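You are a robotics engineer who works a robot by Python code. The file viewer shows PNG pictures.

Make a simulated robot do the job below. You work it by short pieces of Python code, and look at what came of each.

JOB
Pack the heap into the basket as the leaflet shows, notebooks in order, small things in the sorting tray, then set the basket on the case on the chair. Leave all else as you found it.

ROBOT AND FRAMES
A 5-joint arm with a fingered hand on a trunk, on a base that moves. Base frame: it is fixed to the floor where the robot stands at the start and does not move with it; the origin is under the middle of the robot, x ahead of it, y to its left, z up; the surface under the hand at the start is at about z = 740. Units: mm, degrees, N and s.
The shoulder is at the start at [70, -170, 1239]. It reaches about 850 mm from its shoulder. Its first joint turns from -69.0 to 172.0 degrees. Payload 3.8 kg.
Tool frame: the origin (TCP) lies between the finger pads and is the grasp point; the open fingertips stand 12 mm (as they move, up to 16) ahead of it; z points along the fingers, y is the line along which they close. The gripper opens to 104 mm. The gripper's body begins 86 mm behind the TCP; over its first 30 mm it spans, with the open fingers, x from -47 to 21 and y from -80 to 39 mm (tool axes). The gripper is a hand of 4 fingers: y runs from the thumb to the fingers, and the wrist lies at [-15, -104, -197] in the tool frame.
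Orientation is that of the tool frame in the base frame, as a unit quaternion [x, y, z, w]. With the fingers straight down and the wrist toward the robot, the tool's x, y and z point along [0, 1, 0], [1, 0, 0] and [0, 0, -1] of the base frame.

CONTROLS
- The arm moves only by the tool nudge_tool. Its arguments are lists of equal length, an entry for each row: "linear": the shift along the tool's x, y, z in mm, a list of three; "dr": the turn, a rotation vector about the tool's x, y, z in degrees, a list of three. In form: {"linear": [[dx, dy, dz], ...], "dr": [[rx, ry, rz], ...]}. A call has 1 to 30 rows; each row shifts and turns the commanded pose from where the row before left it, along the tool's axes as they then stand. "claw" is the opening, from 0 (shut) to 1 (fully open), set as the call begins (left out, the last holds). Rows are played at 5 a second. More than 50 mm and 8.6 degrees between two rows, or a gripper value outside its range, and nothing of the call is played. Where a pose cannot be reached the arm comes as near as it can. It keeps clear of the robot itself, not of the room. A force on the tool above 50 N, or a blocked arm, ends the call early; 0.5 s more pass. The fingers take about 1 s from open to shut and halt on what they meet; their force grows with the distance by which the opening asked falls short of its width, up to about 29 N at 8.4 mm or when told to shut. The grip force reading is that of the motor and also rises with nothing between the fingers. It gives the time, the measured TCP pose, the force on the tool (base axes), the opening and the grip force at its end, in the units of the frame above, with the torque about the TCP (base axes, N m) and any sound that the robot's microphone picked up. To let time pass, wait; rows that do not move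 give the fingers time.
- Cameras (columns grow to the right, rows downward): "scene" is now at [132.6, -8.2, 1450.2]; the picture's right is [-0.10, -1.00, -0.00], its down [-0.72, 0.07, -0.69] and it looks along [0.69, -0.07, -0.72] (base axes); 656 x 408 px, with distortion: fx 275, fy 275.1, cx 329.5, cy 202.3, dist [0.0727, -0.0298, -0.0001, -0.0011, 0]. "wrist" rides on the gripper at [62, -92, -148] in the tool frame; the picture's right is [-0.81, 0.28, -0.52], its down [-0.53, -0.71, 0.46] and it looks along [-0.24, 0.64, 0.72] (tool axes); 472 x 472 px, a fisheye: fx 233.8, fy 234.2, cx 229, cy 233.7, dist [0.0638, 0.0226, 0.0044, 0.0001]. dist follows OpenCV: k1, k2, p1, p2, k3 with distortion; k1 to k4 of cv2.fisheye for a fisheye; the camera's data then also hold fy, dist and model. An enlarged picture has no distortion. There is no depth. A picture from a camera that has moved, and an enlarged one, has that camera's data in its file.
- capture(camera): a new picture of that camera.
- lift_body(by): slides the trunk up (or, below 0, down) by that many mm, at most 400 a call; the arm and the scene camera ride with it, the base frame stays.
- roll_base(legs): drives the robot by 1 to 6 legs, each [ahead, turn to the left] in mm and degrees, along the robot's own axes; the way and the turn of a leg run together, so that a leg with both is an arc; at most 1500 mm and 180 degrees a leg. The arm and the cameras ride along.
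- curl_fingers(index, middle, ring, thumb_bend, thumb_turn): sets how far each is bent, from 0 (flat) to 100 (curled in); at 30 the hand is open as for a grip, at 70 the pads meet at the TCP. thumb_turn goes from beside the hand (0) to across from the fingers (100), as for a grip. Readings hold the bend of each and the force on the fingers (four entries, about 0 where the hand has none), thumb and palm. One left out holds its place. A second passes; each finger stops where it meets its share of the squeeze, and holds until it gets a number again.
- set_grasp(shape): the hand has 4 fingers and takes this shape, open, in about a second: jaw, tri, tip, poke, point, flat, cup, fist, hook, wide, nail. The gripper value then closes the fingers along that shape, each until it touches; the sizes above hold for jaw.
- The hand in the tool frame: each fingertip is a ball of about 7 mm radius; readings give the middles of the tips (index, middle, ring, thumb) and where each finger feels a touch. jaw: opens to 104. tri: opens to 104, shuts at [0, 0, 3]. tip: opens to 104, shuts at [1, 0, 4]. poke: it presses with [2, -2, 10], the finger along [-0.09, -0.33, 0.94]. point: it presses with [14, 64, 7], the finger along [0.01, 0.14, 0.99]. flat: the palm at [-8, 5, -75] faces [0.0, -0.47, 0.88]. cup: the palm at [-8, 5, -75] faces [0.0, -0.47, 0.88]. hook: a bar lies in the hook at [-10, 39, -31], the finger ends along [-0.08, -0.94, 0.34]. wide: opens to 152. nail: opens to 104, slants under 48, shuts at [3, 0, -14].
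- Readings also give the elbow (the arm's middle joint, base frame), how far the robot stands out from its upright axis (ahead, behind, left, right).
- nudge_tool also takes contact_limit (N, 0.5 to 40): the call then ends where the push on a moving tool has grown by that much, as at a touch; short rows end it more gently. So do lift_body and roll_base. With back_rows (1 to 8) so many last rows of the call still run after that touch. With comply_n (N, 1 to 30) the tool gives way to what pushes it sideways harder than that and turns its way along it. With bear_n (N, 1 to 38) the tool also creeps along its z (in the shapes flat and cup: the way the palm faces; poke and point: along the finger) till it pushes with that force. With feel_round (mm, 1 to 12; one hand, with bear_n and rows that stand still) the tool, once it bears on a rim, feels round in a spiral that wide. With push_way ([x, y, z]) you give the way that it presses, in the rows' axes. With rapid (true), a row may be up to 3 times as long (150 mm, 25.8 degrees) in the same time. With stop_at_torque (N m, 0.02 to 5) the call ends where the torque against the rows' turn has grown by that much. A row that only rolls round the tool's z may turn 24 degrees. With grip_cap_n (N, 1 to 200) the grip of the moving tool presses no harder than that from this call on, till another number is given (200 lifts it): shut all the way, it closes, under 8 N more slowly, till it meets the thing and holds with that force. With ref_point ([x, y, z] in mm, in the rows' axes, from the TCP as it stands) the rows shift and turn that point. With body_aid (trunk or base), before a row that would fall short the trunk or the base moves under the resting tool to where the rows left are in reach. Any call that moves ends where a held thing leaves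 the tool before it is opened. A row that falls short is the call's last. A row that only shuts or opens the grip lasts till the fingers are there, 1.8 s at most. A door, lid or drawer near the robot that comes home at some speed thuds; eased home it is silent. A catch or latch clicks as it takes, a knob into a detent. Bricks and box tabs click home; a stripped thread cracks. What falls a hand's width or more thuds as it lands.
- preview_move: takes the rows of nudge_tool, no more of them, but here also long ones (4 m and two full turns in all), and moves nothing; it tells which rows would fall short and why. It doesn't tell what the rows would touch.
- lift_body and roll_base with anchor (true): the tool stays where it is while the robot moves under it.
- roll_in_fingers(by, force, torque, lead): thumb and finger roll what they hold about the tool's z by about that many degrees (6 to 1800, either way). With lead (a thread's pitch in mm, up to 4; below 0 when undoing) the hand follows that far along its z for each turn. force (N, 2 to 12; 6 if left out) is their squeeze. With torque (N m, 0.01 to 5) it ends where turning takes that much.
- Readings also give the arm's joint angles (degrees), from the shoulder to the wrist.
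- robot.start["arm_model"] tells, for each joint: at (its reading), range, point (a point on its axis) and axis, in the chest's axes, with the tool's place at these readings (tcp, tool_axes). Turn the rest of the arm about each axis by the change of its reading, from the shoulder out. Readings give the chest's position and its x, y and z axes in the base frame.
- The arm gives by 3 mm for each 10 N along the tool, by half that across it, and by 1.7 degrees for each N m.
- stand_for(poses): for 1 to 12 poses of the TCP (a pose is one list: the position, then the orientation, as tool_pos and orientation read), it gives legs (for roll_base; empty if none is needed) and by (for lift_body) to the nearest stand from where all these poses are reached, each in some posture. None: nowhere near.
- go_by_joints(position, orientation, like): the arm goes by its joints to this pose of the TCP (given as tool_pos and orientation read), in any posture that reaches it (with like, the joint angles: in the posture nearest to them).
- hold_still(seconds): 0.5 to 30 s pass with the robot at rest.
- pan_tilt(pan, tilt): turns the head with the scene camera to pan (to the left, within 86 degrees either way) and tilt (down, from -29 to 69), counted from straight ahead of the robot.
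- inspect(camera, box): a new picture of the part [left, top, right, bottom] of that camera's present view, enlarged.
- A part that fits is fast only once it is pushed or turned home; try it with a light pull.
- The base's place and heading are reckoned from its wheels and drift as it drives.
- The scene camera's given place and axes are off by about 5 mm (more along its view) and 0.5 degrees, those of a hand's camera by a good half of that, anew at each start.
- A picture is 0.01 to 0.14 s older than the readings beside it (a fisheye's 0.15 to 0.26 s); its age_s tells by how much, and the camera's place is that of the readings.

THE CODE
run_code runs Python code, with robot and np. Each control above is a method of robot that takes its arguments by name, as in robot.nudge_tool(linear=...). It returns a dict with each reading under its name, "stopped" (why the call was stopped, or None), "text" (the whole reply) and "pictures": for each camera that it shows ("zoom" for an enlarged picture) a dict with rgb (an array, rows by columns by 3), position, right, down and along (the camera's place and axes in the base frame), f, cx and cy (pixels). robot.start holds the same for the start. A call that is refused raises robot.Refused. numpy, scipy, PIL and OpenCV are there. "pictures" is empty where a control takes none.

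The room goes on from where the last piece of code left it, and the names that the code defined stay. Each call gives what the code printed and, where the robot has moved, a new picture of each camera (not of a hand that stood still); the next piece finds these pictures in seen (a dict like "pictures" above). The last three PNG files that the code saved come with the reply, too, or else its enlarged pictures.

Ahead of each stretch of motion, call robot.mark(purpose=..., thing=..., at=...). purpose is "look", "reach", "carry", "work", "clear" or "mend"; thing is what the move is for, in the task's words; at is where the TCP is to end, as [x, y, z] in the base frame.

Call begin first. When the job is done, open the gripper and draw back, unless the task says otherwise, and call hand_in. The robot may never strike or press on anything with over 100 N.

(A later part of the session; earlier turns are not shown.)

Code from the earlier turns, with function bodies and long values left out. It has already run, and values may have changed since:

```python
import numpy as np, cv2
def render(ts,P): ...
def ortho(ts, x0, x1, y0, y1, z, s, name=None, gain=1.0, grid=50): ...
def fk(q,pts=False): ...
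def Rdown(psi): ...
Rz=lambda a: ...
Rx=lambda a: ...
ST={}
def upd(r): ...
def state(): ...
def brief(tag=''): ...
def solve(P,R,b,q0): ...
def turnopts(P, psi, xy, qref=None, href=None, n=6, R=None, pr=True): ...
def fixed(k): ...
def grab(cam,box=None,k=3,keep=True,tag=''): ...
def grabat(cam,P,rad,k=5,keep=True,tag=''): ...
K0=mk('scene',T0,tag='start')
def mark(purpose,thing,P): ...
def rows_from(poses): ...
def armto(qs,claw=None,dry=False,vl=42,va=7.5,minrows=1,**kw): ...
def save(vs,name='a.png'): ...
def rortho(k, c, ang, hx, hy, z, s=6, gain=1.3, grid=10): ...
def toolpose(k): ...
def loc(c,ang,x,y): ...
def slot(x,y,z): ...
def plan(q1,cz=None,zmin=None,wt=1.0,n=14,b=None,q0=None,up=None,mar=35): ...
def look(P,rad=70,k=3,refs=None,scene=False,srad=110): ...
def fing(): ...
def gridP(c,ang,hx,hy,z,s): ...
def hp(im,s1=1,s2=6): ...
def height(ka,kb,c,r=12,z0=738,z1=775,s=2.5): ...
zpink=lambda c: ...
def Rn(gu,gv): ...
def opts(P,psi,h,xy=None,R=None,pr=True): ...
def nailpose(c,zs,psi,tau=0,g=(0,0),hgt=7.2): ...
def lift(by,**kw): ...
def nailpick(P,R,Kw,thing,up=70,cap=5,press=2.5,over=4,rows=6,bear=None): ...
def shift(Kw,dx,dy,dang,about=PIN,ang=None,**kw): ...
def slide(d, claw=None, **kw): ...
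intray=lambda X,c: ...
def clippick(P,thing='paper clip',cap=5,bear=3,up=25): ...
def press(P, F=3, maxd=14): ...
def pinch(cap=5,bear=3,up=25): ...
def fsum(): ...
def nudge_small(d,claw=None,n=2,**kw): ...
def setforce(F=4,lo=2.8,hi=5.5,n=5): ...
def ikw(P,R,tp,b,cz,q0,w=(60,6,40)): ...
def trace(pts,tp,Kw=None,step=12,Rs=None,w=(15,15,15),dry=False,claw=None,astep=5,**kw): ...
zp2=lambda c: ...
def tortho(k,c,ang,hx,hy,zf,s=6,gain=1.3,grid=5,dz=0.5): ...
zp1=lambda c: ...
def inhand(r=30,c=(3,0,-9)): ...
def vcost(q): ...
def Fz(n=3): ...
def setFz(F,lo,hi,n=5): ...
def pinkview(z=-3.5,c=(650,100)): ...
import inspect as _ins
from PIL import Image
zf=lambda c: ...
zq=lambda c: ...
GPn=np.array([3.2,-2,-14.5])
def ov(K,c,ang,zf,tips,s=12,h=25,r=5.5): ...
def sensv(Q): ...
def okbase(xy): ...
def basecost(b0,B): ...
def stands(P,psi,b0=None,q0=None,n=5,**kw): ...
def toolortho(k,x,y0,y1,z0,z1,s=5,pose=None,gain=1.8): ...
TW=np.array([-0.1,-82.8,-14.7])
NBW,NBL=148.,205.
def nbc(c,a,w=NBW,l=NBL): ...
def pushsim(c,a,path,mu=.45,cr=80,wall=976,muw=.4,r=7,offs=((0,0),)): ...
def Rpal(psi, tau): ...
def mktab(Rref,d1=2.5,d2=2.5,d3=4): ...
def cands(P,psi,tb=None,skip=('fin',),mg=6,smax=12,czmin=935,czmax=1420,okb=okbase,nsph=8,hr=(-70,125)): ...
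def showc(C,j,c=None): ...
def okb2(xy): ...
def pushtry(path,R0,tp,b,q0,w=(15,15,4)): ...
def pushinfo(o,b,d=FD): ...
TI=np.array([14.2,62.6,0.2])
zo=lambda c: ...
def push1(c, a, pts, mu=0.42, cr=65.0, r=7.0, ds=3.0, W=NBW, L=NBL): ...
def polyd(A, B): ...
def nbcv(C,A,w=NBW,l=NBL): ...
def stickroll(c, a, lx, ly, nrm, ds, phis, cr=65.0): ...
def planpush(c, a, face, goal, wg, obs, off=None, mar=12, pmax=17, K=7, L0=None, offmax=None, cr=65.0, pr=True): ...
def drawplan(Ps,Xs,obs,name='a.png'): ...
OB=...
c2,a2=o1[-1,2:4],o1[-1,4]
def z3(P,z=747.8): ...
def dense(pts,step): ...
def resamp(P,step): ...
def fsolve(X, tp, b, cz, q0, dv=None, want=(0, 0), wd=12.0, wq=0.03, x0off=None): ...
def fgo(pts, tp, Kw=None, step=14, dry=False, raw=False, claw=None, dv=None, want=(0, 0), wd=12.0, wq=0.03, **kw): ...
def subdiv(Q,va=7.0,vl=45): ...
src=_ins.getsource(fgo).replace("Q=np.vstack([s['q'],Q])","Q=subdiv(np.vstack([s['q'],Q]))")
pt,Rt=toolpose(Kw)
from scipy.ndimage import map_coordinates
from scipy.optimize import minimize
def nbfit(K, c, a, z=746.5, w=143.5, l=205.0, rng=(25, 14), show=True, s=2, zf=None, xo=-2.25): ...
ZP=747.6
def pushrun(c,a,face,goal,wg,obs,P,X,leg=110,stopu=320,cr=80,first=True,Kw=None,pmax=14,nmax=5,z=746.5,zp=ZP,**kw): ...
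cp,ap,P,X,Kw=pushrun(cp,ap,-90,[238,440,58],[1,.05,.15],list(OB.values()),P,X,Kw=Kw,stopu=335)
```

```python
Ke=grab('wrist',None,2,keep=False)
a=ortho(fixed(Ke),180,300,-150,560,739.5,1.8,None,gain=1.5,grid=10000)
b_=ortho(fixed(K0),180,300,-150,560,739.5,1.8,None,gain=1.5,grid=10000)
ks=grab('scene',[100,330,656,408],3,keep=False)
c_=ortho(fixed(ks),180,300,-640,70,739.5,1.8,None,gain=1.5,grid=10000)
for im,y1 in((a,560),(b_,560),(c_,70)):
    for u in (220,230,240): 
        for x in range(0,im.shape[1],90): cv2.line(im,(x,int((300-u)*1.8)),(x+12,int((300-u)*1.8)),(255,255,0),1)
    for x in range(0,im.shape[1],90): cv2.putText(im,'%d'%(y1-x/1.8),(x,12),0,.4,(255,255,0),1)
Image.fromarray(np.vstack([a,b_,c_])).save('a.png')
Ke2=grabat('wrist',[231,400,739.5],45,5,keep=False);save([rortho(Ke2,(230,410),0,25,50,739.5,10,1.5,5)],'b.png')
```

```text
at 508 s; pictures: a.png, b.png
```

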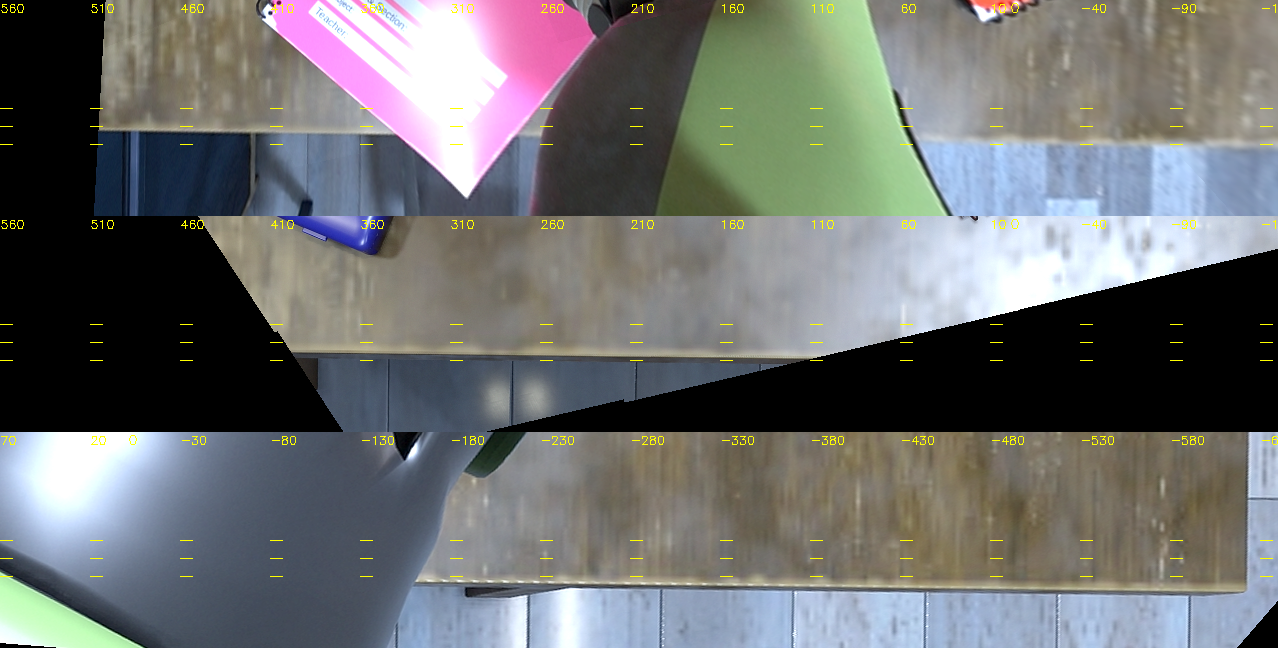

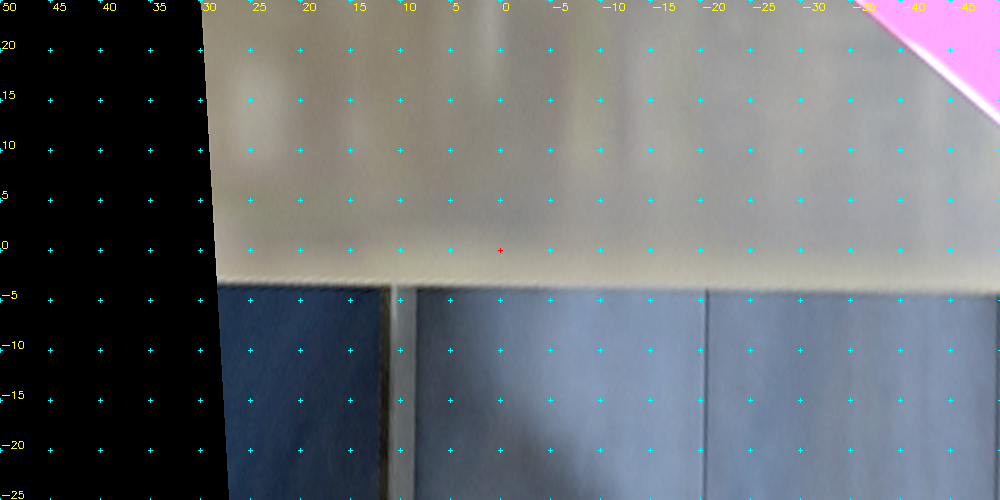

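```python
ue=lambda v:221.3+0.012*v
l=Rz(-(ap-90))[:2,:2]@((toolpose(Kw)[0]+toolpose(Kw)[1]@TI)[:2]-cp)
P,X,off=planpush(cp,ap,-90,[246,400,52],[1,.03,.15],list(OB.values()),off=l[1],pmax=16,cr=90)
P=P+((toolpose(Kw)[0]+toolpose(Kw)[1]@TI)[:2]-P[0])
Q=fgo(resamp(z3(P,ZP),15)[1:],TI,Kw=Kw,raw=True,dry=True)
mark('carry','pink notebook',[300,370,760])
cp,ap,P,X,Kw=pushrun(cp,ap,-90,[246,400,52],[1,.03,.15],list(OB.values()),P,X,Kw=Kw,stopu=260,first=False,leg=70,cr=90,pmax=16,nmax=2)
brief();print(np.round(P[::8]),np.round(X[::8]))
```

```text
cost 1.1 off -24.2 end [246. 400.  47.] phi [-11. -11. -11. -11. -11. -11. -11. -11.] clear [97, 105, 225, 139, 408]
fgo rows 11 incl [-5.  7.] [ 2. 12.] yaw [ -96. -108.] err 0.0 q [  -4.   -4.   97. -113.  166.] dq 3.5 ang 3.7 lin 13
every row is in reach
fingertips at the last pose, as now bent (base frame): [[391.0, 195.0, 747.0], [407.0, 241.0, 826.0], [396.0, 250.0, 834.0], [411.0, 207.0, 781.0]]
fgo rows 6 incl [-0.  7.] [ 2. 10.] yaw [ -96. -104.] err 0.0 q [  -8.    2.  101. -113.  165.] dq 3.7 ang 3.9 lin 13
   F [0.4, -0.4, 0.3] 1.0
look [91, 89, 61] G [1.69, -0.89, -0.48] nz [-0.3 -1.7  1. ] tool [355.8 318.4 766.4] -104.6
nbfit [288.3 348.3] 48.2 score 0.52
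   pred [285.2 349.5  49.5] finger [354.6 257.2 746.9] local [110.2 -23.7]
cost 1.0 off -23.7 end [246. 405.  45.] phi [ -9. -10. -10. -10. -10. -10. -10.  -9.] clear [149, 174, 294, 136, 464]
fgo rows 5 incl [-4. 10.] [-1. 12.] yaw [-105. -107.] err 0.0 q [  -5.   -3.   99. -113.  166.] dq 1.1 ang 1.1 lin 11
   F [0.4, 0.3, -0.2] 0.4
look [82, 83, 45] G [1.71, -0.86, -0.48] nz [ 0.9 -0.4 -0. ] tool [325.5 354.5 770.6] -106.7
nbfit [257.4 387.5] 45.9 score 0.49
   pred [259.6 386.2  46.3] finger [322.2 294.4 748.3] local [111.3 -21.8]
cost 0.8 off -21.8 end [246. 401.  44.] phi [-4. -4. -5. -5. -5. -5. -4. -4.] clear [188, 225, 345, 139, 505]
 stop: None p [325.  355.2 769.8] yaw -106.7 z [-2.1 19.8] b [ 45.9 145.1  62.2] cz 1341.3 q [  -5.4   -2.7   99.2 -113.   165.4] F [0.4, 0.3, -0.2] w 95.8 gf 0.2 
[[322. 294.]
 [319. 297.]
 [317. 299.]
 [314. 301.]
 [311. 304.]
 [308. 306.]] [[257. 388.  46.]
 [255. 390.  46.]
 [253. 393.  45.]
 [251. 395.  45.]
 [248. 398.  45.]
 [246. 401.  44.]]
at 511 s; pictures: scene, wrist, a.png
```

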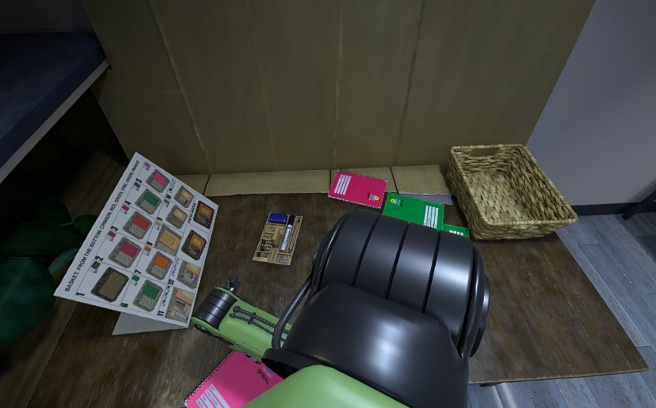

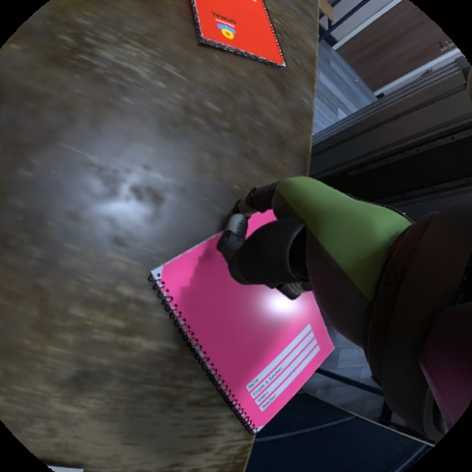

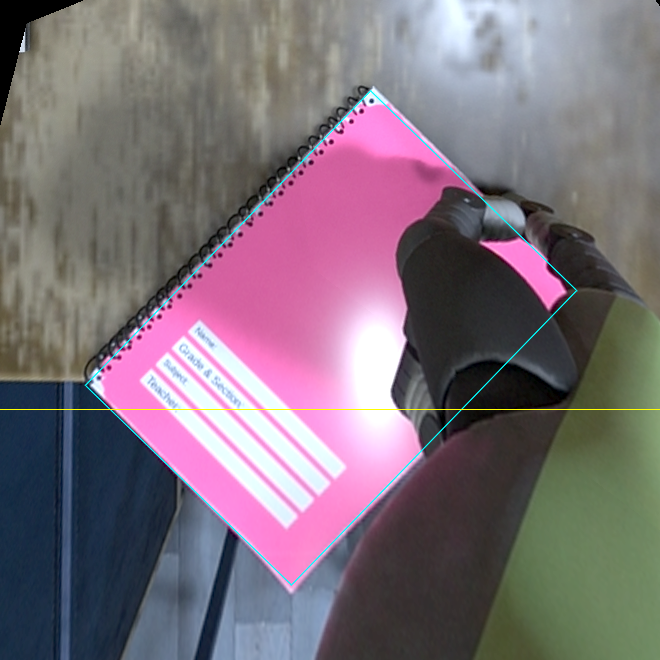

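```python
PINK=(cp.copy(),ap)
O=lambda x,y:loc((585,-60),-38,x,y)
def zc(p,h=7.3): return np.r_[p,zo(p)+h]
D3=[O(16,-42),O(-86,69.5)];D4=[O(39,-48),O(35,-20),O(0,65)];D5=[O(38.5,24.7),O(39.5,66)]
b=state()['b'].copy()
for ps in (50,70,90,110):
    R0=Rdown(ps)@Rx(-6);dv=R0.T@[0,0,-1.]
    q,cz,e=solve(zc(D3[0])-R0@TW,R0,b,np.array([-58,70,70,20,70.]))
    print(ps,np.round(q),round(cz),round(e,1),'fingers dz',(R0@(np.array([-11,83,-13])-TW))[2].round(1))
    if e>.5: continue
    for D in (D3,D4,D5):
        Q,inc,er=fsolve(dense([zc(p) for p in D],15),TW,b,cz,q,dv);print('    ',np.round(Q[0]),np.round(Q[-1]),'incl',np.round(inc[[0,-1]]).tolist(),'err %.1f'%er)
```

```text
50 [-40.  48.  44.  35.  56.] 1366 0.0 fingers dz 15.6
     [-40.  48.  44.  35.  56.] [-36.  45.  70.   3.  58.] incl [[0.0, -0.0, 50.0], [0.0, 0.0, 44.0]] err 0.0
     [-37.  48.  36.  36.  60.] [-31.  49.  52.   8.  70.] incl [[0.0, -0.0, 43.0], [0.0, 0.0, 29.0]] err 0.0
     [-31.  49.  40.  22.  68.] [-26.  49.  42.   4.  79.] incl [[1.0, 0.0, 32.0], [1.0, 0.0, 14.0]] err 0.0
70 [-51.  55.  55.  42.  49.] 1324 0.0 fingers dz 15.6
     [-51.  55.  55.  42.  49.] [-44.  54.  79.   7.  57.] incl [[0.0, 0.0, 70.0], [0.0, 0.0, 58.0]] err 0.0
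     [-48.  54.  48.  44.  52.] [-41.  56.  61.  16.  67.] incl [[0.0, -0.0, 65.0], [0.0, 0.0, 47.0]] err 0.0
     [-41.  56.  51.  30.  63.] [-37.  56.  52.  15.  75.] incl [[1.0, 0.0, 52.0], [1.0, 0.0, 34.0]] err 0.0
90 [-61.  62.  61.  50.  40.] 1288 0.0 fingers dz 15.6
     [-59.  62.  59.  51.  42.] [-52.  63.  84.  16.  53.] incl [[-1.0, 1.0, 87.0], [0.0, 0.0, 76.0]] err 0.0
     [-58.  61.  55.  52.  43.] [-49.  64.  66.  28.  60.] incl [[0.0, -0.0, 85.0], [0.0, 0.0, 68.0]] err 0.0
     [-50.  63.  56.  41.  55.] [-45.  63.  57.  28.  67.] incl [[1.0, 0.0, 73.0], [0.0, 0.0, 56.0]] err 0.0
110 [-66.  67.  63.  59.  27.] 1262 29.3 fingers dz 15.6
at 511 s; pictures: none, as the robot has not moved
```

```python
mark('clear','pink notebook',state()['p']+[0,0,50])
lift(50)
R0=Rdown(86)@Rx(-6);DV=R0.T@[0,0,-1.];P0=zc(D3[0])-R0@TW
q,cz,e=solve(P0,R0,state()['b'],np.array([-58,62,60,48,42.]));print(q,cz)
mark('reach','paper clip',P0)
HELD=[[10,55,-5,25],[-15,0,-45,25]]
W=plan(q,zmin=815);armto(W,dry=True)
armto(W);brief()
upd(robot.set_grasp(shape='wide'))
lift(cz+22-state()['cz']);brief();print(ST['r']['fingertips'])
Kw=look(np.array([580,-80,757.]),rad=90,k=3);pt,Rt=toolpose(Kw);th=pt+Rt@np.array(ST['r']['fingertips'][3]);print(th,Rz(38)@(th-[585,-60,0]))
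save([tortho(Kw,O(20,-25),-38,45,55,zo,s=8,grid=10)],'a.png')
```

```text
[-58.7  60.8  60.1  48.2  41.7] 1294.1578551647654
rows 29 z 815..857 tilt max 23 clear (66, 'desk', 12)
would fall short: row 25, 26, 27, 28, 29 (row 25: the arm can't take that pose from this posture; short by 16.0 mm and 6.0 degrees; no clear posture reaches the last pose from here; it does with the base -300.0 mm ahead and 0.0 to the left and the trunk moved by -150.0; with body_aid the robot looks for a place from which the rows are in reach)
fingertips at the last pose, as now bent (base frame)
rows 29 z 815..857 tilt max 23 clear (66, 'desk', 12)
 stop: None p [576.4 -22.4 856.8] yaw 85.9 z [0.2 5.8] b [ 44.8 145.6  62.2] cz 1392.8 q [-58.9  60.7  60.1  48.3  41.7] F [-0.2, 0.5, -0.4] w 0.0 gf 0.0 
 stop: None p [576.4 -22.3 778.5] yaw 85.9 z [0.2 5.8] b [ 45.  144.4  62.2] cz 1316.0 q [-58.9  60.8  60.   48.4  41.9] F [0.1, 0.6, 0.6] w 151.3 gf 0.0 
[[6.1, 81.9, -13.9], [-11.5, 82.4, -13.2], [-27.3, 84.7, -16.4], [0.3, -84.2, -15.0]]
look [0, 0, 0] G [1.73, -0.83, -0.48] nz [0.6 1.  0.1] tool [576.7 -21.6 779.9] 85.9
[ 570.5 -106.6  786.2] [ 17.2 -45.7 786.2]
at 521 s; pictures: scene, wrist, a.png
```

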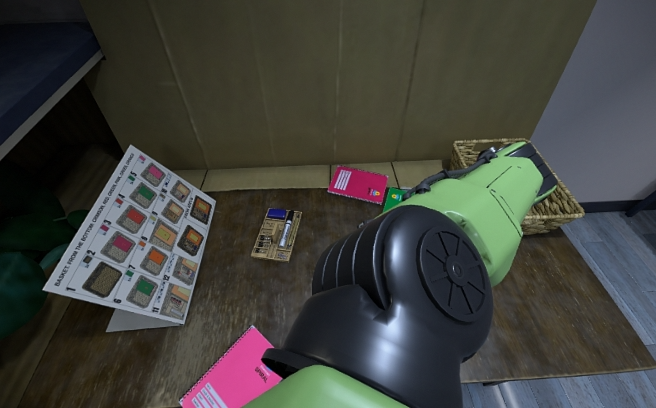

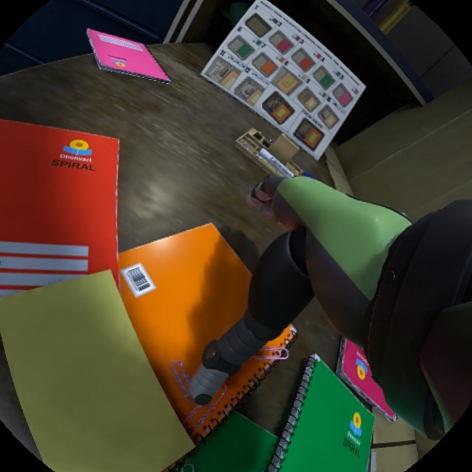

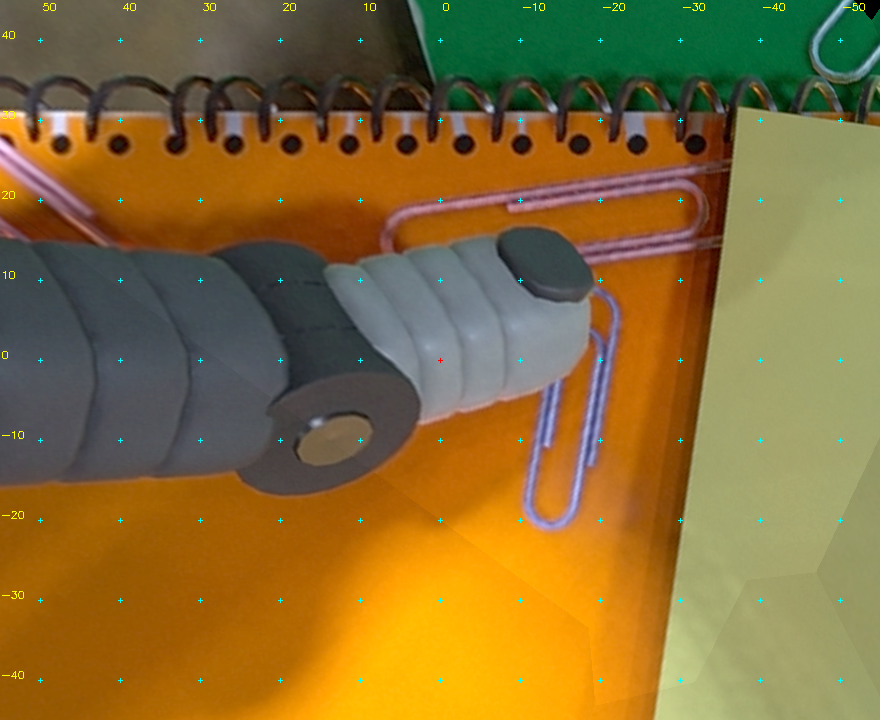

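```python
TW=np.array([0.,-83.8,-15.3]);DV=state()['R'].T@[0,0,-1.]
def Oi(X): return (Rz(38)@(np.r_[X[:2],0]-[585,-60,0]))[:2]
def tsee(rad=50,k=3.5):
    s=state();K=look(s['p']+s['R']@TW-[0,0,8],rad=rad,k=k);pt,Rt=toolpose(K);th=pt+Rt@TW;return K,th
mark('work','paper clip',np.r_[D3[1],755]+[0,83,0])
fgo([zc(O(15.8,-41.6),14),zc(O(15.8,-41.6),5.8)],TW,Kw=Kw,step=[8,4.5],dv=DV);brief();fing()
Kw,th=tsee();print(Oi(th),th[2]-zo(th))
save([tortho(Kw,O(15,-41),-38,30,30,zo,s=10,grid=5)],'a.png')
```

```text
fgo rows 4 incl [0. 0.] [0. 0.] yaw [82. 73.] err 0.0 q [-53.  56.  56.  43.  48.] dq 2.1 ang 4.2 lin 10
 stop: None p [596.2 -20.3 755.6] yaw 72.9 z [1.4 5.6] b [ 44.8 144.8  62.2] cz 1316.1 q [-52.8  56.4  56.5  42.4  48.4] F [-0.3, 0.5, 2.5] w 151.3 gf 0.0 
  ff [0.0, 0.0, 0.1, 0.1, 2.8, 0.0] touch [None, None, None, [-1.0, -84.5, -10.1]] tips [6.2, 81.7, -15.3] [-0.4, -83.3, -15.5]
look [0, 0, 0] G [1.73, -0.83, -0.48] nz [0. 0. 0.] tool [595.9 -20.4 756.8] 72.9
[ 14.7 -41.3] 6.861252657374052
at 522 s; pictures: scene, wrist, a.png
```

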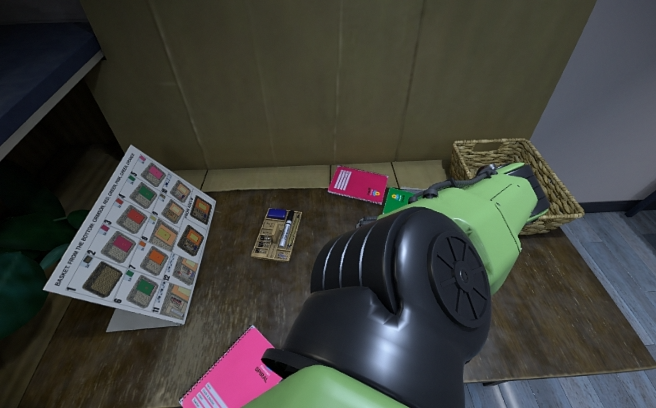

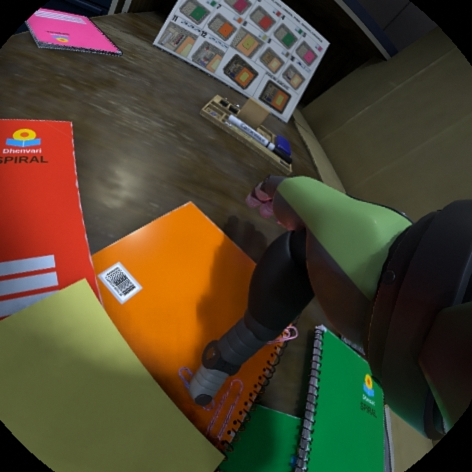

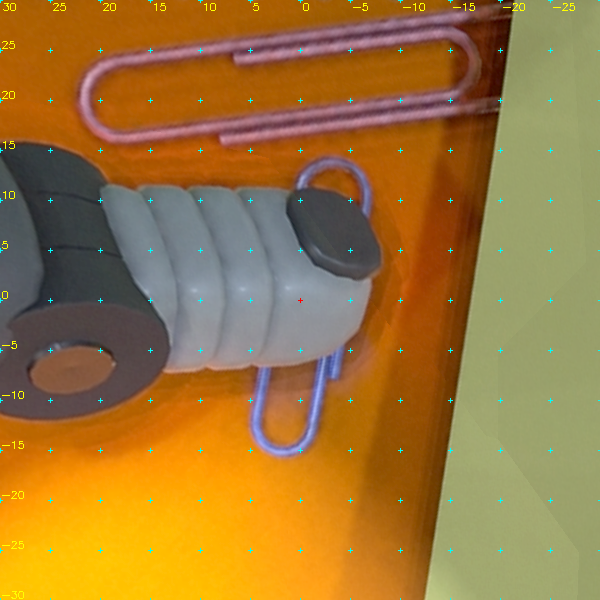

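```python
def tdrag(pts,Kw,zf,step=12,dz=0,**kw):
    s=state();x0=s['p']+s['R']@TW;off=x0[2]-zf(x0)+dz;pt,Rt=toolpose(Kw);st=(pt+Rt@TW)[:2]
    X=resamp(np.vstack([st]+list(pts)),step)[1:];fgo([np.r_[p,zf(p)+off] for p in X],TW,Kw=Kw,raw=True,dv=DV,**kw);fing()
tdrag([O(-72,55)],Kw,zo);brief()
Kw,th=tsee();print(Oi(th),th[2]-zo(th))
save([tortho(Kw,O(-75,58),-38,30,30,zo,s=10,grid=5)],'a.png')
```

```text
fgo rows 12 incl [-0.  0.] [0. 0.] yaw [73. 63.] err 0.0 q [-48.  57.  77.  14.  56.] dq 3.2 ang 2.1 lin 12
  ff [0.0, 0.1, 0.0, 0.0, 1.7, 0.1] touch [None, None, None, [-1.0, -83.8, -8.7]] tips [6.2, 81.7, -15.3] [-0.4, -83.3, -15.5]
 stop: None p [599.8 103.5 749.8] yaw 63.3 z [2.3 5.5] b [ 45.3 144.4  62.2] cz 1316.1 q [-47.8  56.8  77.7  13.6  56.2] F [-0.6, 0.3, 1.6] w 151.3 gf 0.2 
look [0, 0, 0] G [1.73, -0.83, -0.48] nz [0. 0. 0.] tool [599.1 103.4 750.6] 63.4
[-72.5  54.2] 8.237598087529477
at 525 s; pictures: scene, wrist, a.png
```

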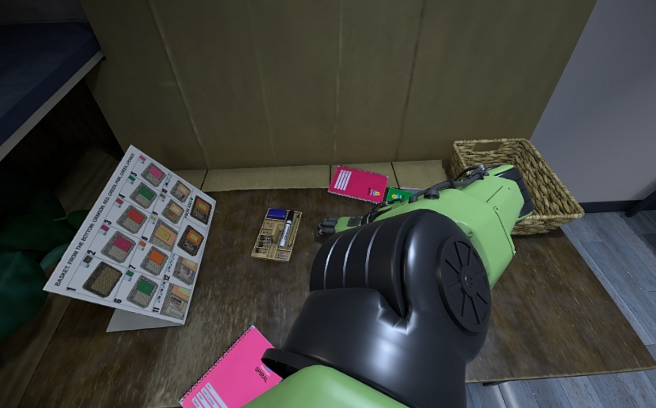

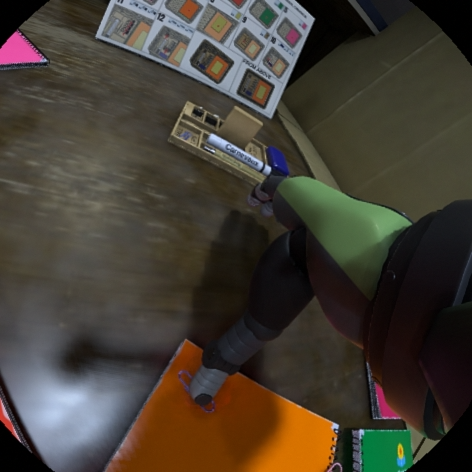

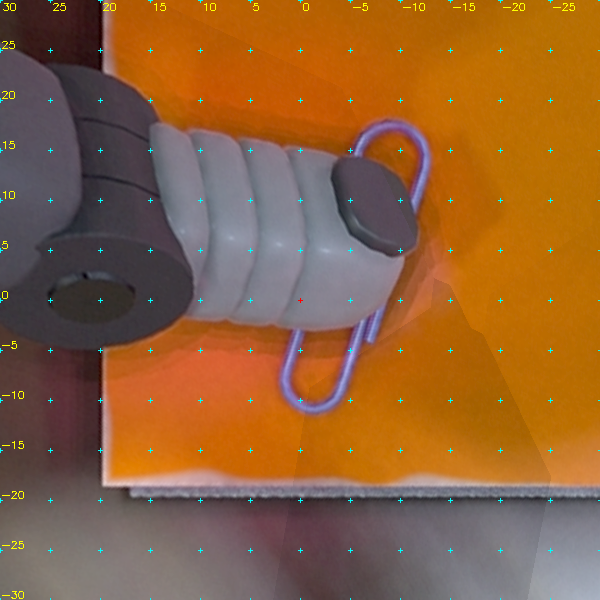

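```python
o_=Oi(th);tdrag([O(o_[0]-18.0,o_[1]+18.0)],Kw,zo,step=7,dz=-0.3)
Kw,th=tsee();print(Oi(th),th[2]-zo(th))
save([tortho(Kw,O(-90,72),-38,25,25,zo,s=12,grid=5)],'a.png')
```

```text
fgo rows 5 incl [0. 0.] [0. 0.] yaw [63. 58.] err 0.0 q [-45.  55.  81.   6.  59.] dq 1.9 ang 1.4 lin 6
  ff [0.0, 0.1, 0.1, 0.1, 2.3, 0.0] touch [None, None, None, [-1.1, -83.8, -9.5]] tips [6.2, 81.7, -15.3] [0.1, -83.8, -15.3]
look [0, 0, 0] G [1.73, -0.83, -0.48] nz [0. 0. 0.] tool [603.3 124.1 748.4] 58.2
[-89.7  71.9] 7.78418506713399
at 526 s; pictures: scene, wrist, a.png
```

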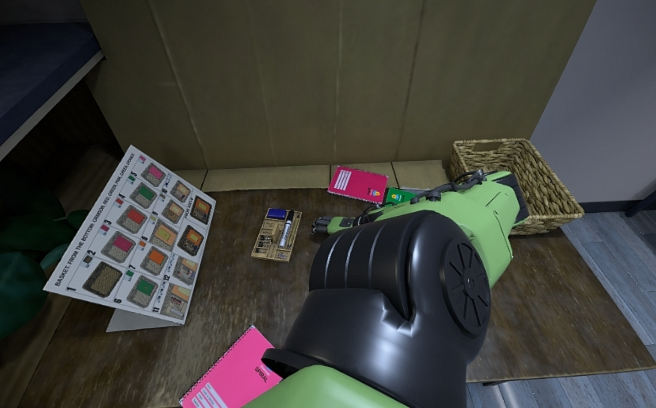

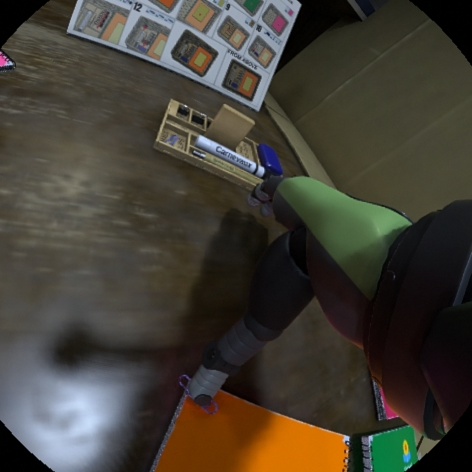

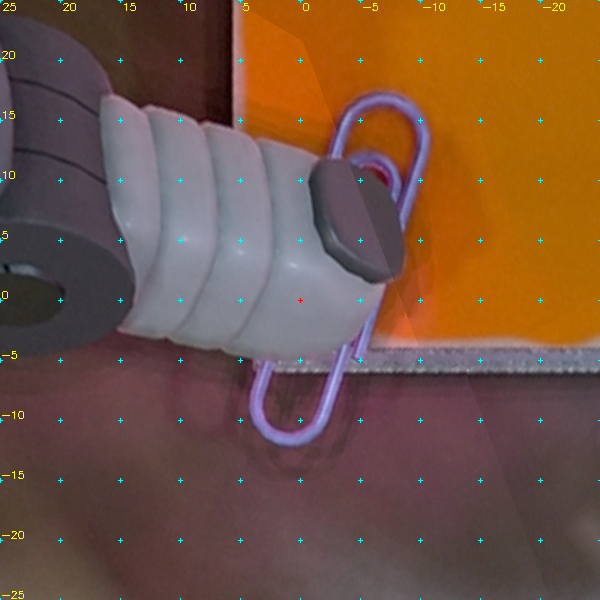

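```python
s=state();x0=s['p']+s['R']@TW;off=x0[2]-zo(x0);o_=Oi(th)
def zo3(p,h): return np.r_[p,zo(p)+h]
A=O(o_[0]+7.0,o_[1]-4.6);B=O(o_[0]+7.0-4.6,o_[1]-4.6+1.9)
fgo([zo3(th[:2],off+6),zo3(A,off+6),zo3(A,off),zo3(A,off),zo3((A+B)/2,off),zo3(B,off)],TW,Kw=Kw,raw=True,dv=DV);fing()
Kw,th=tsee();print(Oi(th),th[2]-zo(th))
save([tortho(Kw,O(-90,72),-38,25,25,zo,s=12,grid=5)],'a.png')
```

```text
fgo rows 6 incl [-0. -0.] [0. 0.] yaw [60. 59.] err 0.0 q [-46.  56.  80.   7.  58.] dq 2.3 ang 2.4 lin 7
  ff [0.0, 0.0, 0.0, 0.0, 1.9, 0.0] touch [None, None, None, [-1.4, -84.8, -8.9]] tips [6.2, 81.7, -15.3] [0.0, -84.4, -16.6]
look [0, 0, 0] G [1.73, -0.83, -0.48] nz [0. 0. 0.] tool [602.8 121.4 749.5] 58.9
[-87.3  69.6] 8.19441829807613
at 528 s; pictures: scene, wrist, a.png
```

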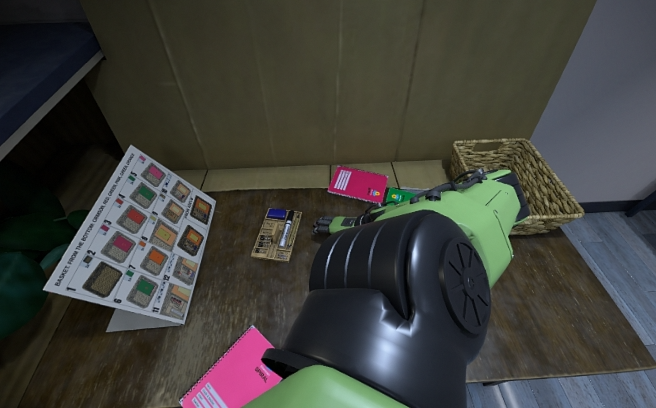

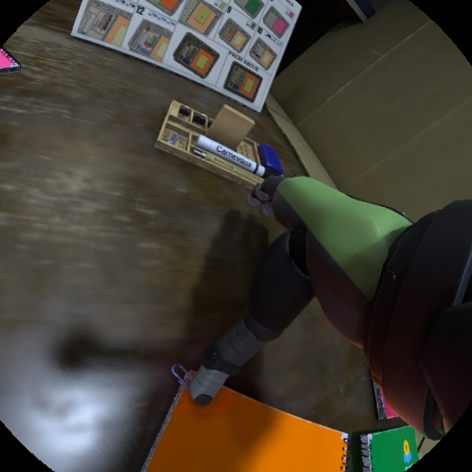

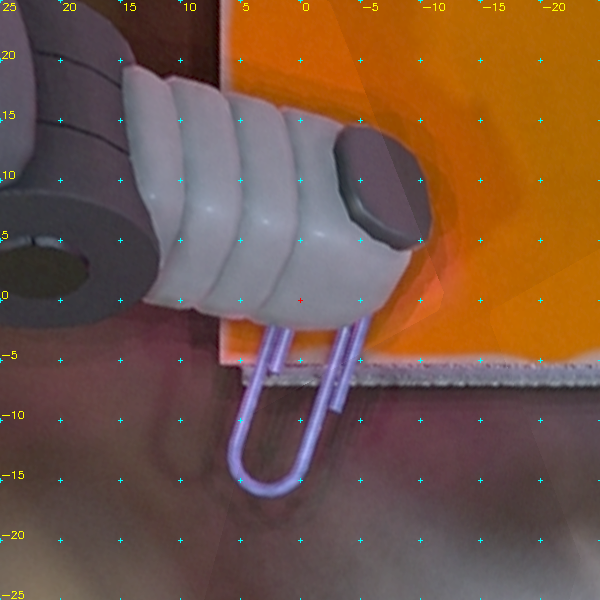

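```python
s=state();x0=s['p']+s['R']@TW;off=x0[2]-zo(x0);o_=Oi(th)
B=O(o_[0]-1.7,o_[1]+2.6);A=O(38.8,-47)
fgo([zo3(B,off),zo3(B,off),zo3(B,off+4),zo3(B,off+10)]+list(resamp([zo3(B,off+12),zo3(A,off+10)],30)[1:]),TW,Kw=Kw,raw=True,dv=DV);fing()
Kw=look(np.r_[O(-20,10),752],rad=110,k=3);pt,Rt=toolpose(Kw);th=pt+Rt@TW;print(Oi(th),th[2]-zo(th))
save([tortho(Kw,O(-93,72),-38,25,25,zo,s=10,grid=5),tortho(Kw,O(38,-40),-38,25,35,zo,s=10,grid=5)],'a.png')
```

```text
fgo rows 11 incl [-0. -0.] [0. 0.] yaw [58. 73.] err 0.0 q [-53.  58.  51.  47.  50.] dq 7.9 ang 5.0 lin 30
  ff [0.0, 0.0, 0.0, 0.0, 0.0, 0.0] touch None tips [6.2, 81.7, -15.3] [0.5, -84.1, -15.5]
look [53, 26, 52] G [1.7, -0.88, -0.48] nz [-1.4 -0.3  0.3] tool [610.3 -39.2 768.4] 73.0
[ 37.6 -47.4] 15.92280316024528
at 530 s; pictures: scene, wrist, a.png
```

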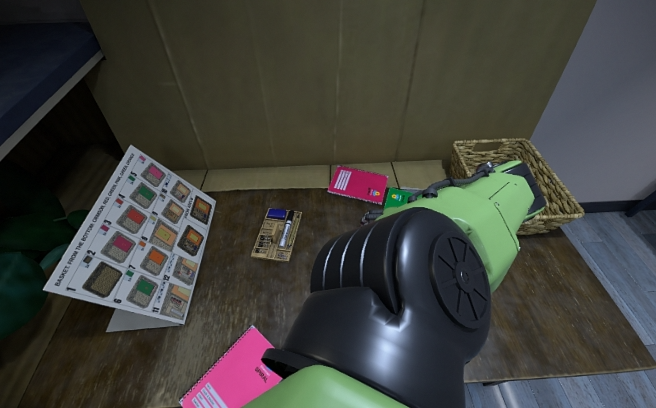

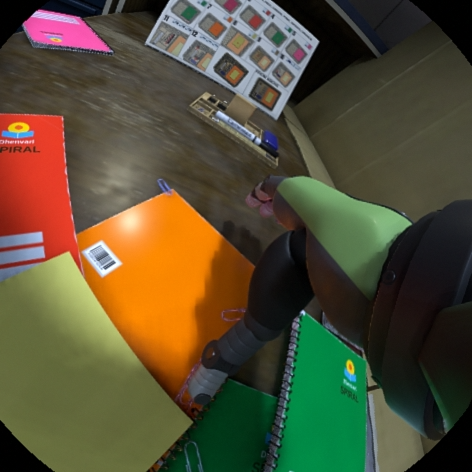

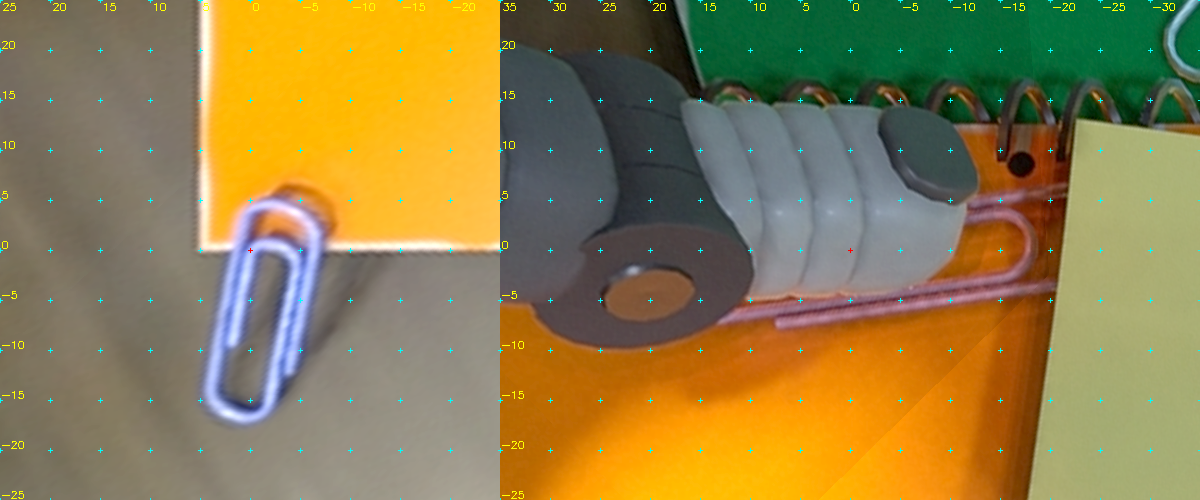

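```python
mark('work','paper clip',np.r_[O(0,65),755]+[30,78,0])
fgo([zo3(O(37.5,-47.6),10),zo3(O(37.5,-47.6),6.0),zo3(O(37.5,-47.6),6.0)],TW,Kw=Kw,raw=True,dv=DV);fing()
Kw,th=tsee(30,3);print(Oi(th),th[2]-zo(th))
assert 0.8<ST['r']['finger forces'][4]<7
tdrag([O(34.5,-25),O(2,52)],Kw,zo);brief()
Kw,th=tsee(60);print(Oi(th),th[2]-zo(th))
save([tortho(Kw,O(5,58),-38,40,40,zo,s=8,grid=5)],'a.png')
```

```text
fgo rows 3 incl [ 0. -0.] [0. 0.] yaw [70. 67.] err 0.0 q [-50.  56.  49.  45.  52.] dq 1.6 ang 2.9 lin 6
  ff [0.0, 0.0, 0.0, 0.0, 1.8, 0.1] touch [None, None, None, [-0.3, -83.2, -9.5]] tips [6.2, 81.7, -15.3] [0.5, -84.1, -15.5]
look [0, 0, 0] G [1.67, -0.89, -0.48] nz [-0.6 -0.7 -0.2] tool [618.7 -44.3 759.6] 67.2
[ 39.2 -48.8] 7.836462168349726
fgo rows 10 incl [0. 0.] [0. 0.] yaw [67. 53.] err 0.0 q [-44.  58.  62.  21.  65.] dq 3.3 ang 2.4 lin 12
  ff [0.0, 0.1, 0.0, 0.1, 1.6, 0.1] touch [None, None, None, [-1.2, -83.5, -8.5]] tips [6.2, 81.7, -15.3] [0.5, -84.1, -15.5]
 stop: None p [668.7  49.2 758.1] yaw 53.4 z [3.2 4.9] b [ 45.4 144.4  62.2] cz 1316.1 q [-43.9  58.4  62.1  21.2  64.8] F [-0.8, 1.0, 1.0] w 150.9 gf 0.0 
look [0, 0, 0] G [1.67, -0.89, -0.48] nz [0. 0. 0.] tool [669.4  48.4 757. ] 53.5
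[ 2.1 52.5] 8.047350969908848
at 534 s; pictures: scene, wrist, a.png
```

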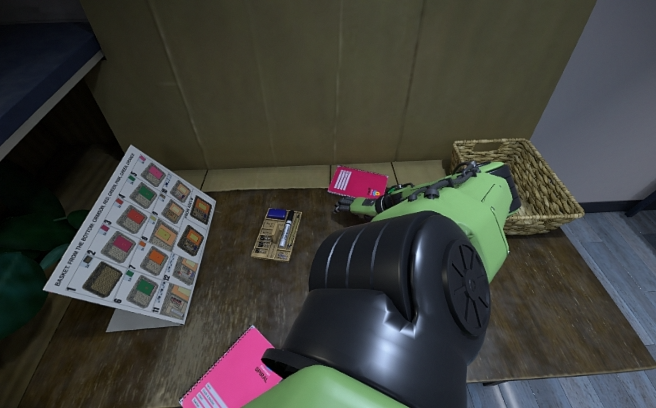

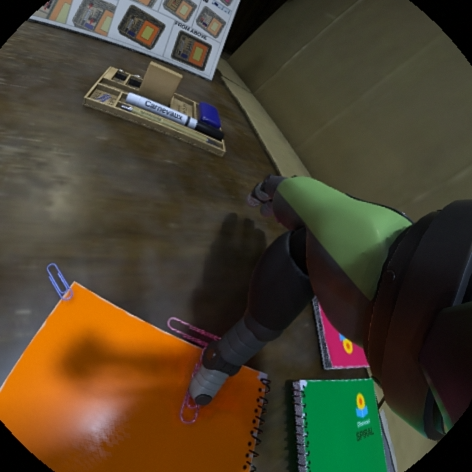

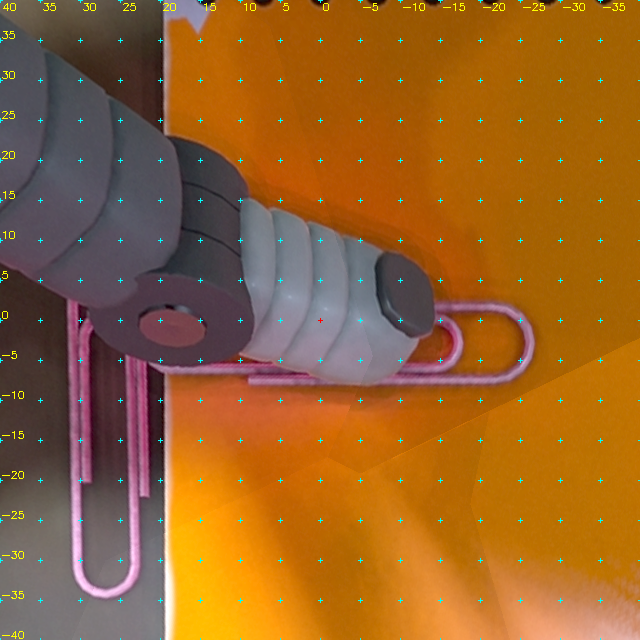

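```python
o_=Oi(th);tdrag([O(o_[0],o_[1]+14.3)],Kw,zo,step=6)
s=state();x0=s['p']+s['R']@TW;off=x0[2]-zo(x0)
Kw,th=tsee(60);print(Oi(th),th[2]-zo(th))
a=tortho(Kw,O(0,72),-38,40,35,zo,s=8,grid=5);b_=rortho(Kw,O(0,90),-38,40,25,740,8,1.3,5)
save([a,b_],'a.png')
```

```text
fgo rows 3 incl [0. 0.] [0. 0.] yaw [52. 48.] err 0.0 q [-42.  58.  62.  17.  68.] dq 1.7 ang 2.0 lin 5
  ff [0.0, 0.0, 0.0, 0.0, 1.2, 0.0] touch [None, None, None, [-0.2, -84.4, -8.0]] tips [6.2, 81.7, -15.3] [1.7, -83.5, -14.4]
look [0, 0, 0] G [1.67, -0.89, -0.48] nz [0. 0. 0.] tool [683.7  54.9 756.3] 47.9
[ 1.1 66.5] 7.176341603682431
at 537 s; pictures: scene, wrist, a.png
```

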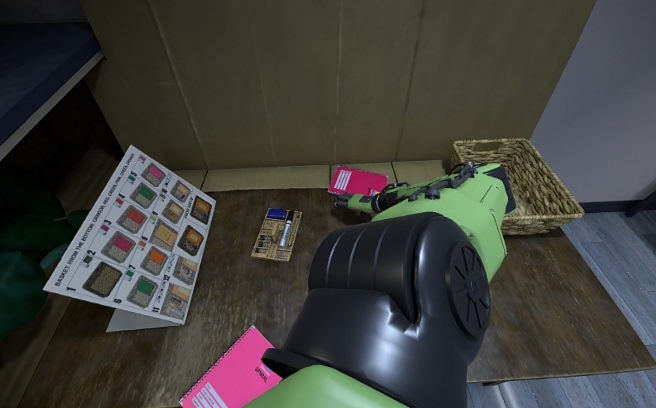

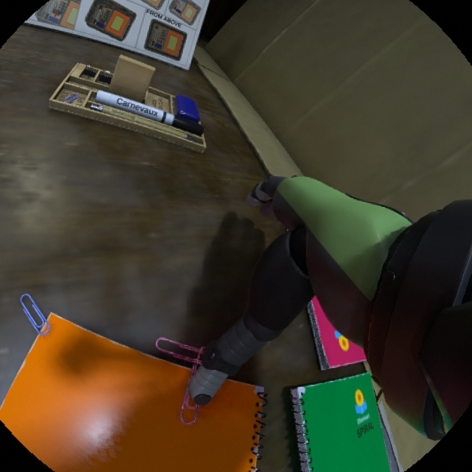

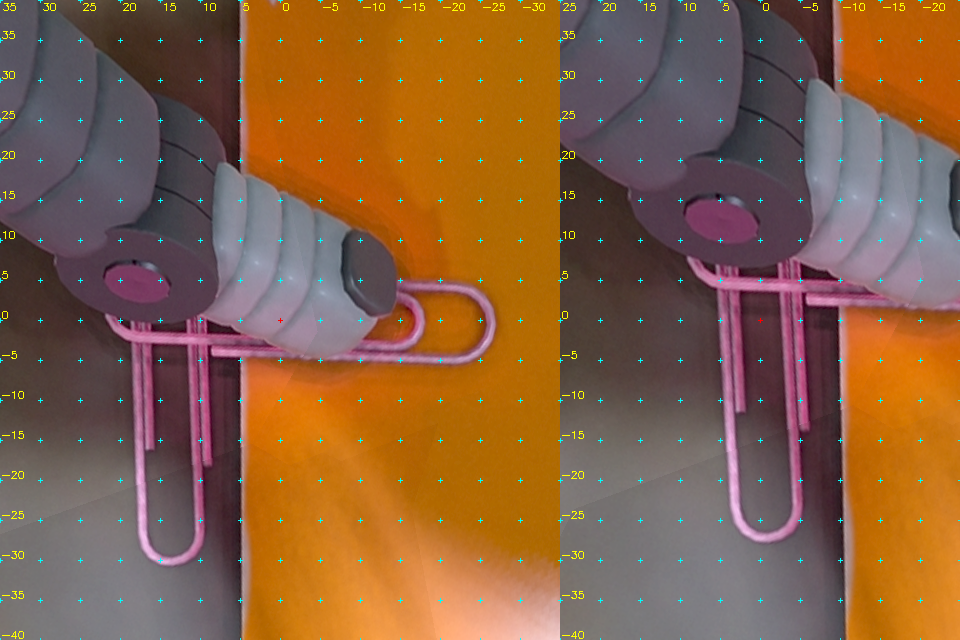

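```python
go_=(0.088*.788,-0.088*.616);Rs=Rn(*go_)
R4=Rs@Rdown(140);P4=np.r_[O(0.3,84.5),zo(O(0,84.5))+0.9-2+7]-R4@GPn;print(P4)
for h in (62.2,56,50): opts(P4,140,h,R=R4)
CL=np.array([18,-3,-8.3])
for ps in (146,155):
    Pl=slot(34.8,14.9,752)-Rdown(ps)@CL;print(ps,Pl)
    for h in (62.2,70,78): opts(Pl,ps,h)
R3=Rdown(40);P3=np.r_[O(-104,73),748]-R3@GPn;print(P3)
for h in (62.2,70,78): opts(P3,40,h)
```

```text
[638.8   9.4 746.6]
146 [706.9 341.1 743.7]
  h70 [-58 117  48  83  52] cz994 mg8 s5/23 cl121
  h78 [-63 106  45  81  47] cz1054 mg3 s4/17 cl121
155 [704.2 342.1 743.7]
  h70 [-61 120  44  90  45] cz981 mg5 s5/27 cl118
  h78 [-66 109  42  87  40] cz1043 mg0 s5/19 cl118
[551.6  60.4 733.5]
  h62 [-37  37  66   2  53] cz1402 mg29 s9/31 cl134
at 537 s; pictures: none, as the robot has not moved
```

```python
xy=state()['b'][:2]
for nm,P_,ps,R_ in [('lvl140',P4,140,None),('tilt140',P4,140,R4),('lvl-40',P4,-40,None),('tilt-40',P4,-40,Rs@Rdown(-40)),('large-14',slot(34.8,14.9,752)-Rdown(-14)@CL,-14,None),('large-30',slot(34.8,14.9,752)-Rdown(-30)@CL,-30,None),('p3',P3,40,None),('small-14',slot(-73,-43.5,745),-14,None)]:
    print(nm);turnopts(P_,ps,xy,n=4,R=R_)
```

```text
lvl140
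  c2.0 h27 [-58. 138.  68.  78.  36.] cz993 mg8 [ 5. 29.] (147, 'desk', 7)
  c2.1 h28 [-58. 138.  68.  78.  36.] cz996 mg8 [ 5. 28.] (147, 'desk', 7)
  c2.5 h28 [-59. 137.  68.  77.  35.] cz1010 mg7 [ 5. 25.] (147, 'desk', 7)
tilt140
  c3.5 h27 [-63. 139.  71.  67.  34.] cz1048 mg3 [ 4. 19.] (155, 'desk', 7)
  c3.5 h28 [-63. 139.  71.  67.  34.] cz1051 mg3 [ 4. 19.] (155, 'desk', 7)
  c3.8 h28 [-64. 138.  71.  66.  34.] cz1060 mg2 [ 4. 18.] (155, 'desk', 7)
lvl-40
  c0.2 h40 [ -9.  38.  93. -79.  88.] cz1273 mg36 [ 6. 29.] (147, 'desk', 7)
  c0.3 h35 [ -4.  37. 101. -89.  81.] cz1218 mg26 [ 6. 32.] (137, 'desk', 3)
  c0.4 h47 [-14.  38.  82. -69.  96.] cz1329 mg46 [ 7. 27.] (147, 'desk', 7)
  c0.5 h48 [-15.  38.  79. -66.  98.] cz1343 mg49 [ 7. 27.] (147, 'desk', 7)
tilt-40
  c0.0 h48 [-21.  44.  94. -78. 103.] cz1280 mg37 [ 5. 23.] (137, 'desk', 7)
  c0.0 h47 [-19.  44.  97. -80. 101.] cz1265 mg35 [ 5. 24.] (137, 'desk', 7)
  c0.1 h53 [-25.  44.  88. -71. 110.] cz1313 mg41 [ 5. 23.] (137, 'desk', 7)
  c0.1 h40 [-12.  43. 106. -90.  91.] cz1206 mg25 [ 5. 26.] (137, 'desk', 7)
large-14
  c0.5 h61 [  7.  36.  87. -84.  73.] cz1212 mg31 [ 7. 35.] (91, 'fin', 7)
  c0.6 h67 [  2.  37.  74. -70.  82.] cz1291 mg45 [ 7. 30.] (91, 'fin', 7)
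large-30
  c0.3 h67 [  5.  37.  79. -87.  92.] cz1249 mg28 [ 6. 30.] (91, 'fin', 7)
  c0.6 h72 [  3.  37.  64. -73.  98.] cz1323 mg42 [ 8. 25.] (91, 'fin', 7)
  c0.9 h76 [  3.  36.  52. -64. 101.] cz1361 mg50 [ 9. 22.] (91, 'fin', 7)
  c1.1 h78 [  3.  36.  48. -61. 102.] cz1374 mg46 [ 9. 20.] (91, 'fin', 7)
p3
  c0.0 h52 [-49.  56.  98. -17.  66.] cz1287 mg17 [ 5. 15.] (134, 'desk', 7)
  c0.0 h51 [-50.  59. 101. -18.  67.] cz1276 mg16 [ 5. 14.] (134, 'desk', 7)
  c0.1 h28 [-50. 115. 126. -28. 106.] cz1089 mg16 [5. 7.] (134, 'desk', 7)
  c0.1 h57 [-45.  47.  86.  -9.  59.] cz1339 mg21 [ 6. 19.] (134, 'desk', 7)
small-14
  c0.0 h71 [-19.  39. 105. -87.  98.] cz1261 mg28 [ 5. 27.] (145, 'desk', 7)
  c0.0 h67 [-14.  38. 111. -95.  91.] cz1218 mg20 [ 5. 29.] (145, 'desk', 7)
  c0.1 h72 [-20.  39. 103. -85.  99.] cz1270 mg30 [ 5. 27.] (145, 'desk', 7)
  c0.2 h77 [-24.  39.  96. -78. 106.] cz1310 mg37 [ 6. 26.] (145, 'desk', 7)
at 537 s; pictures: none, as the robot has not moved
```

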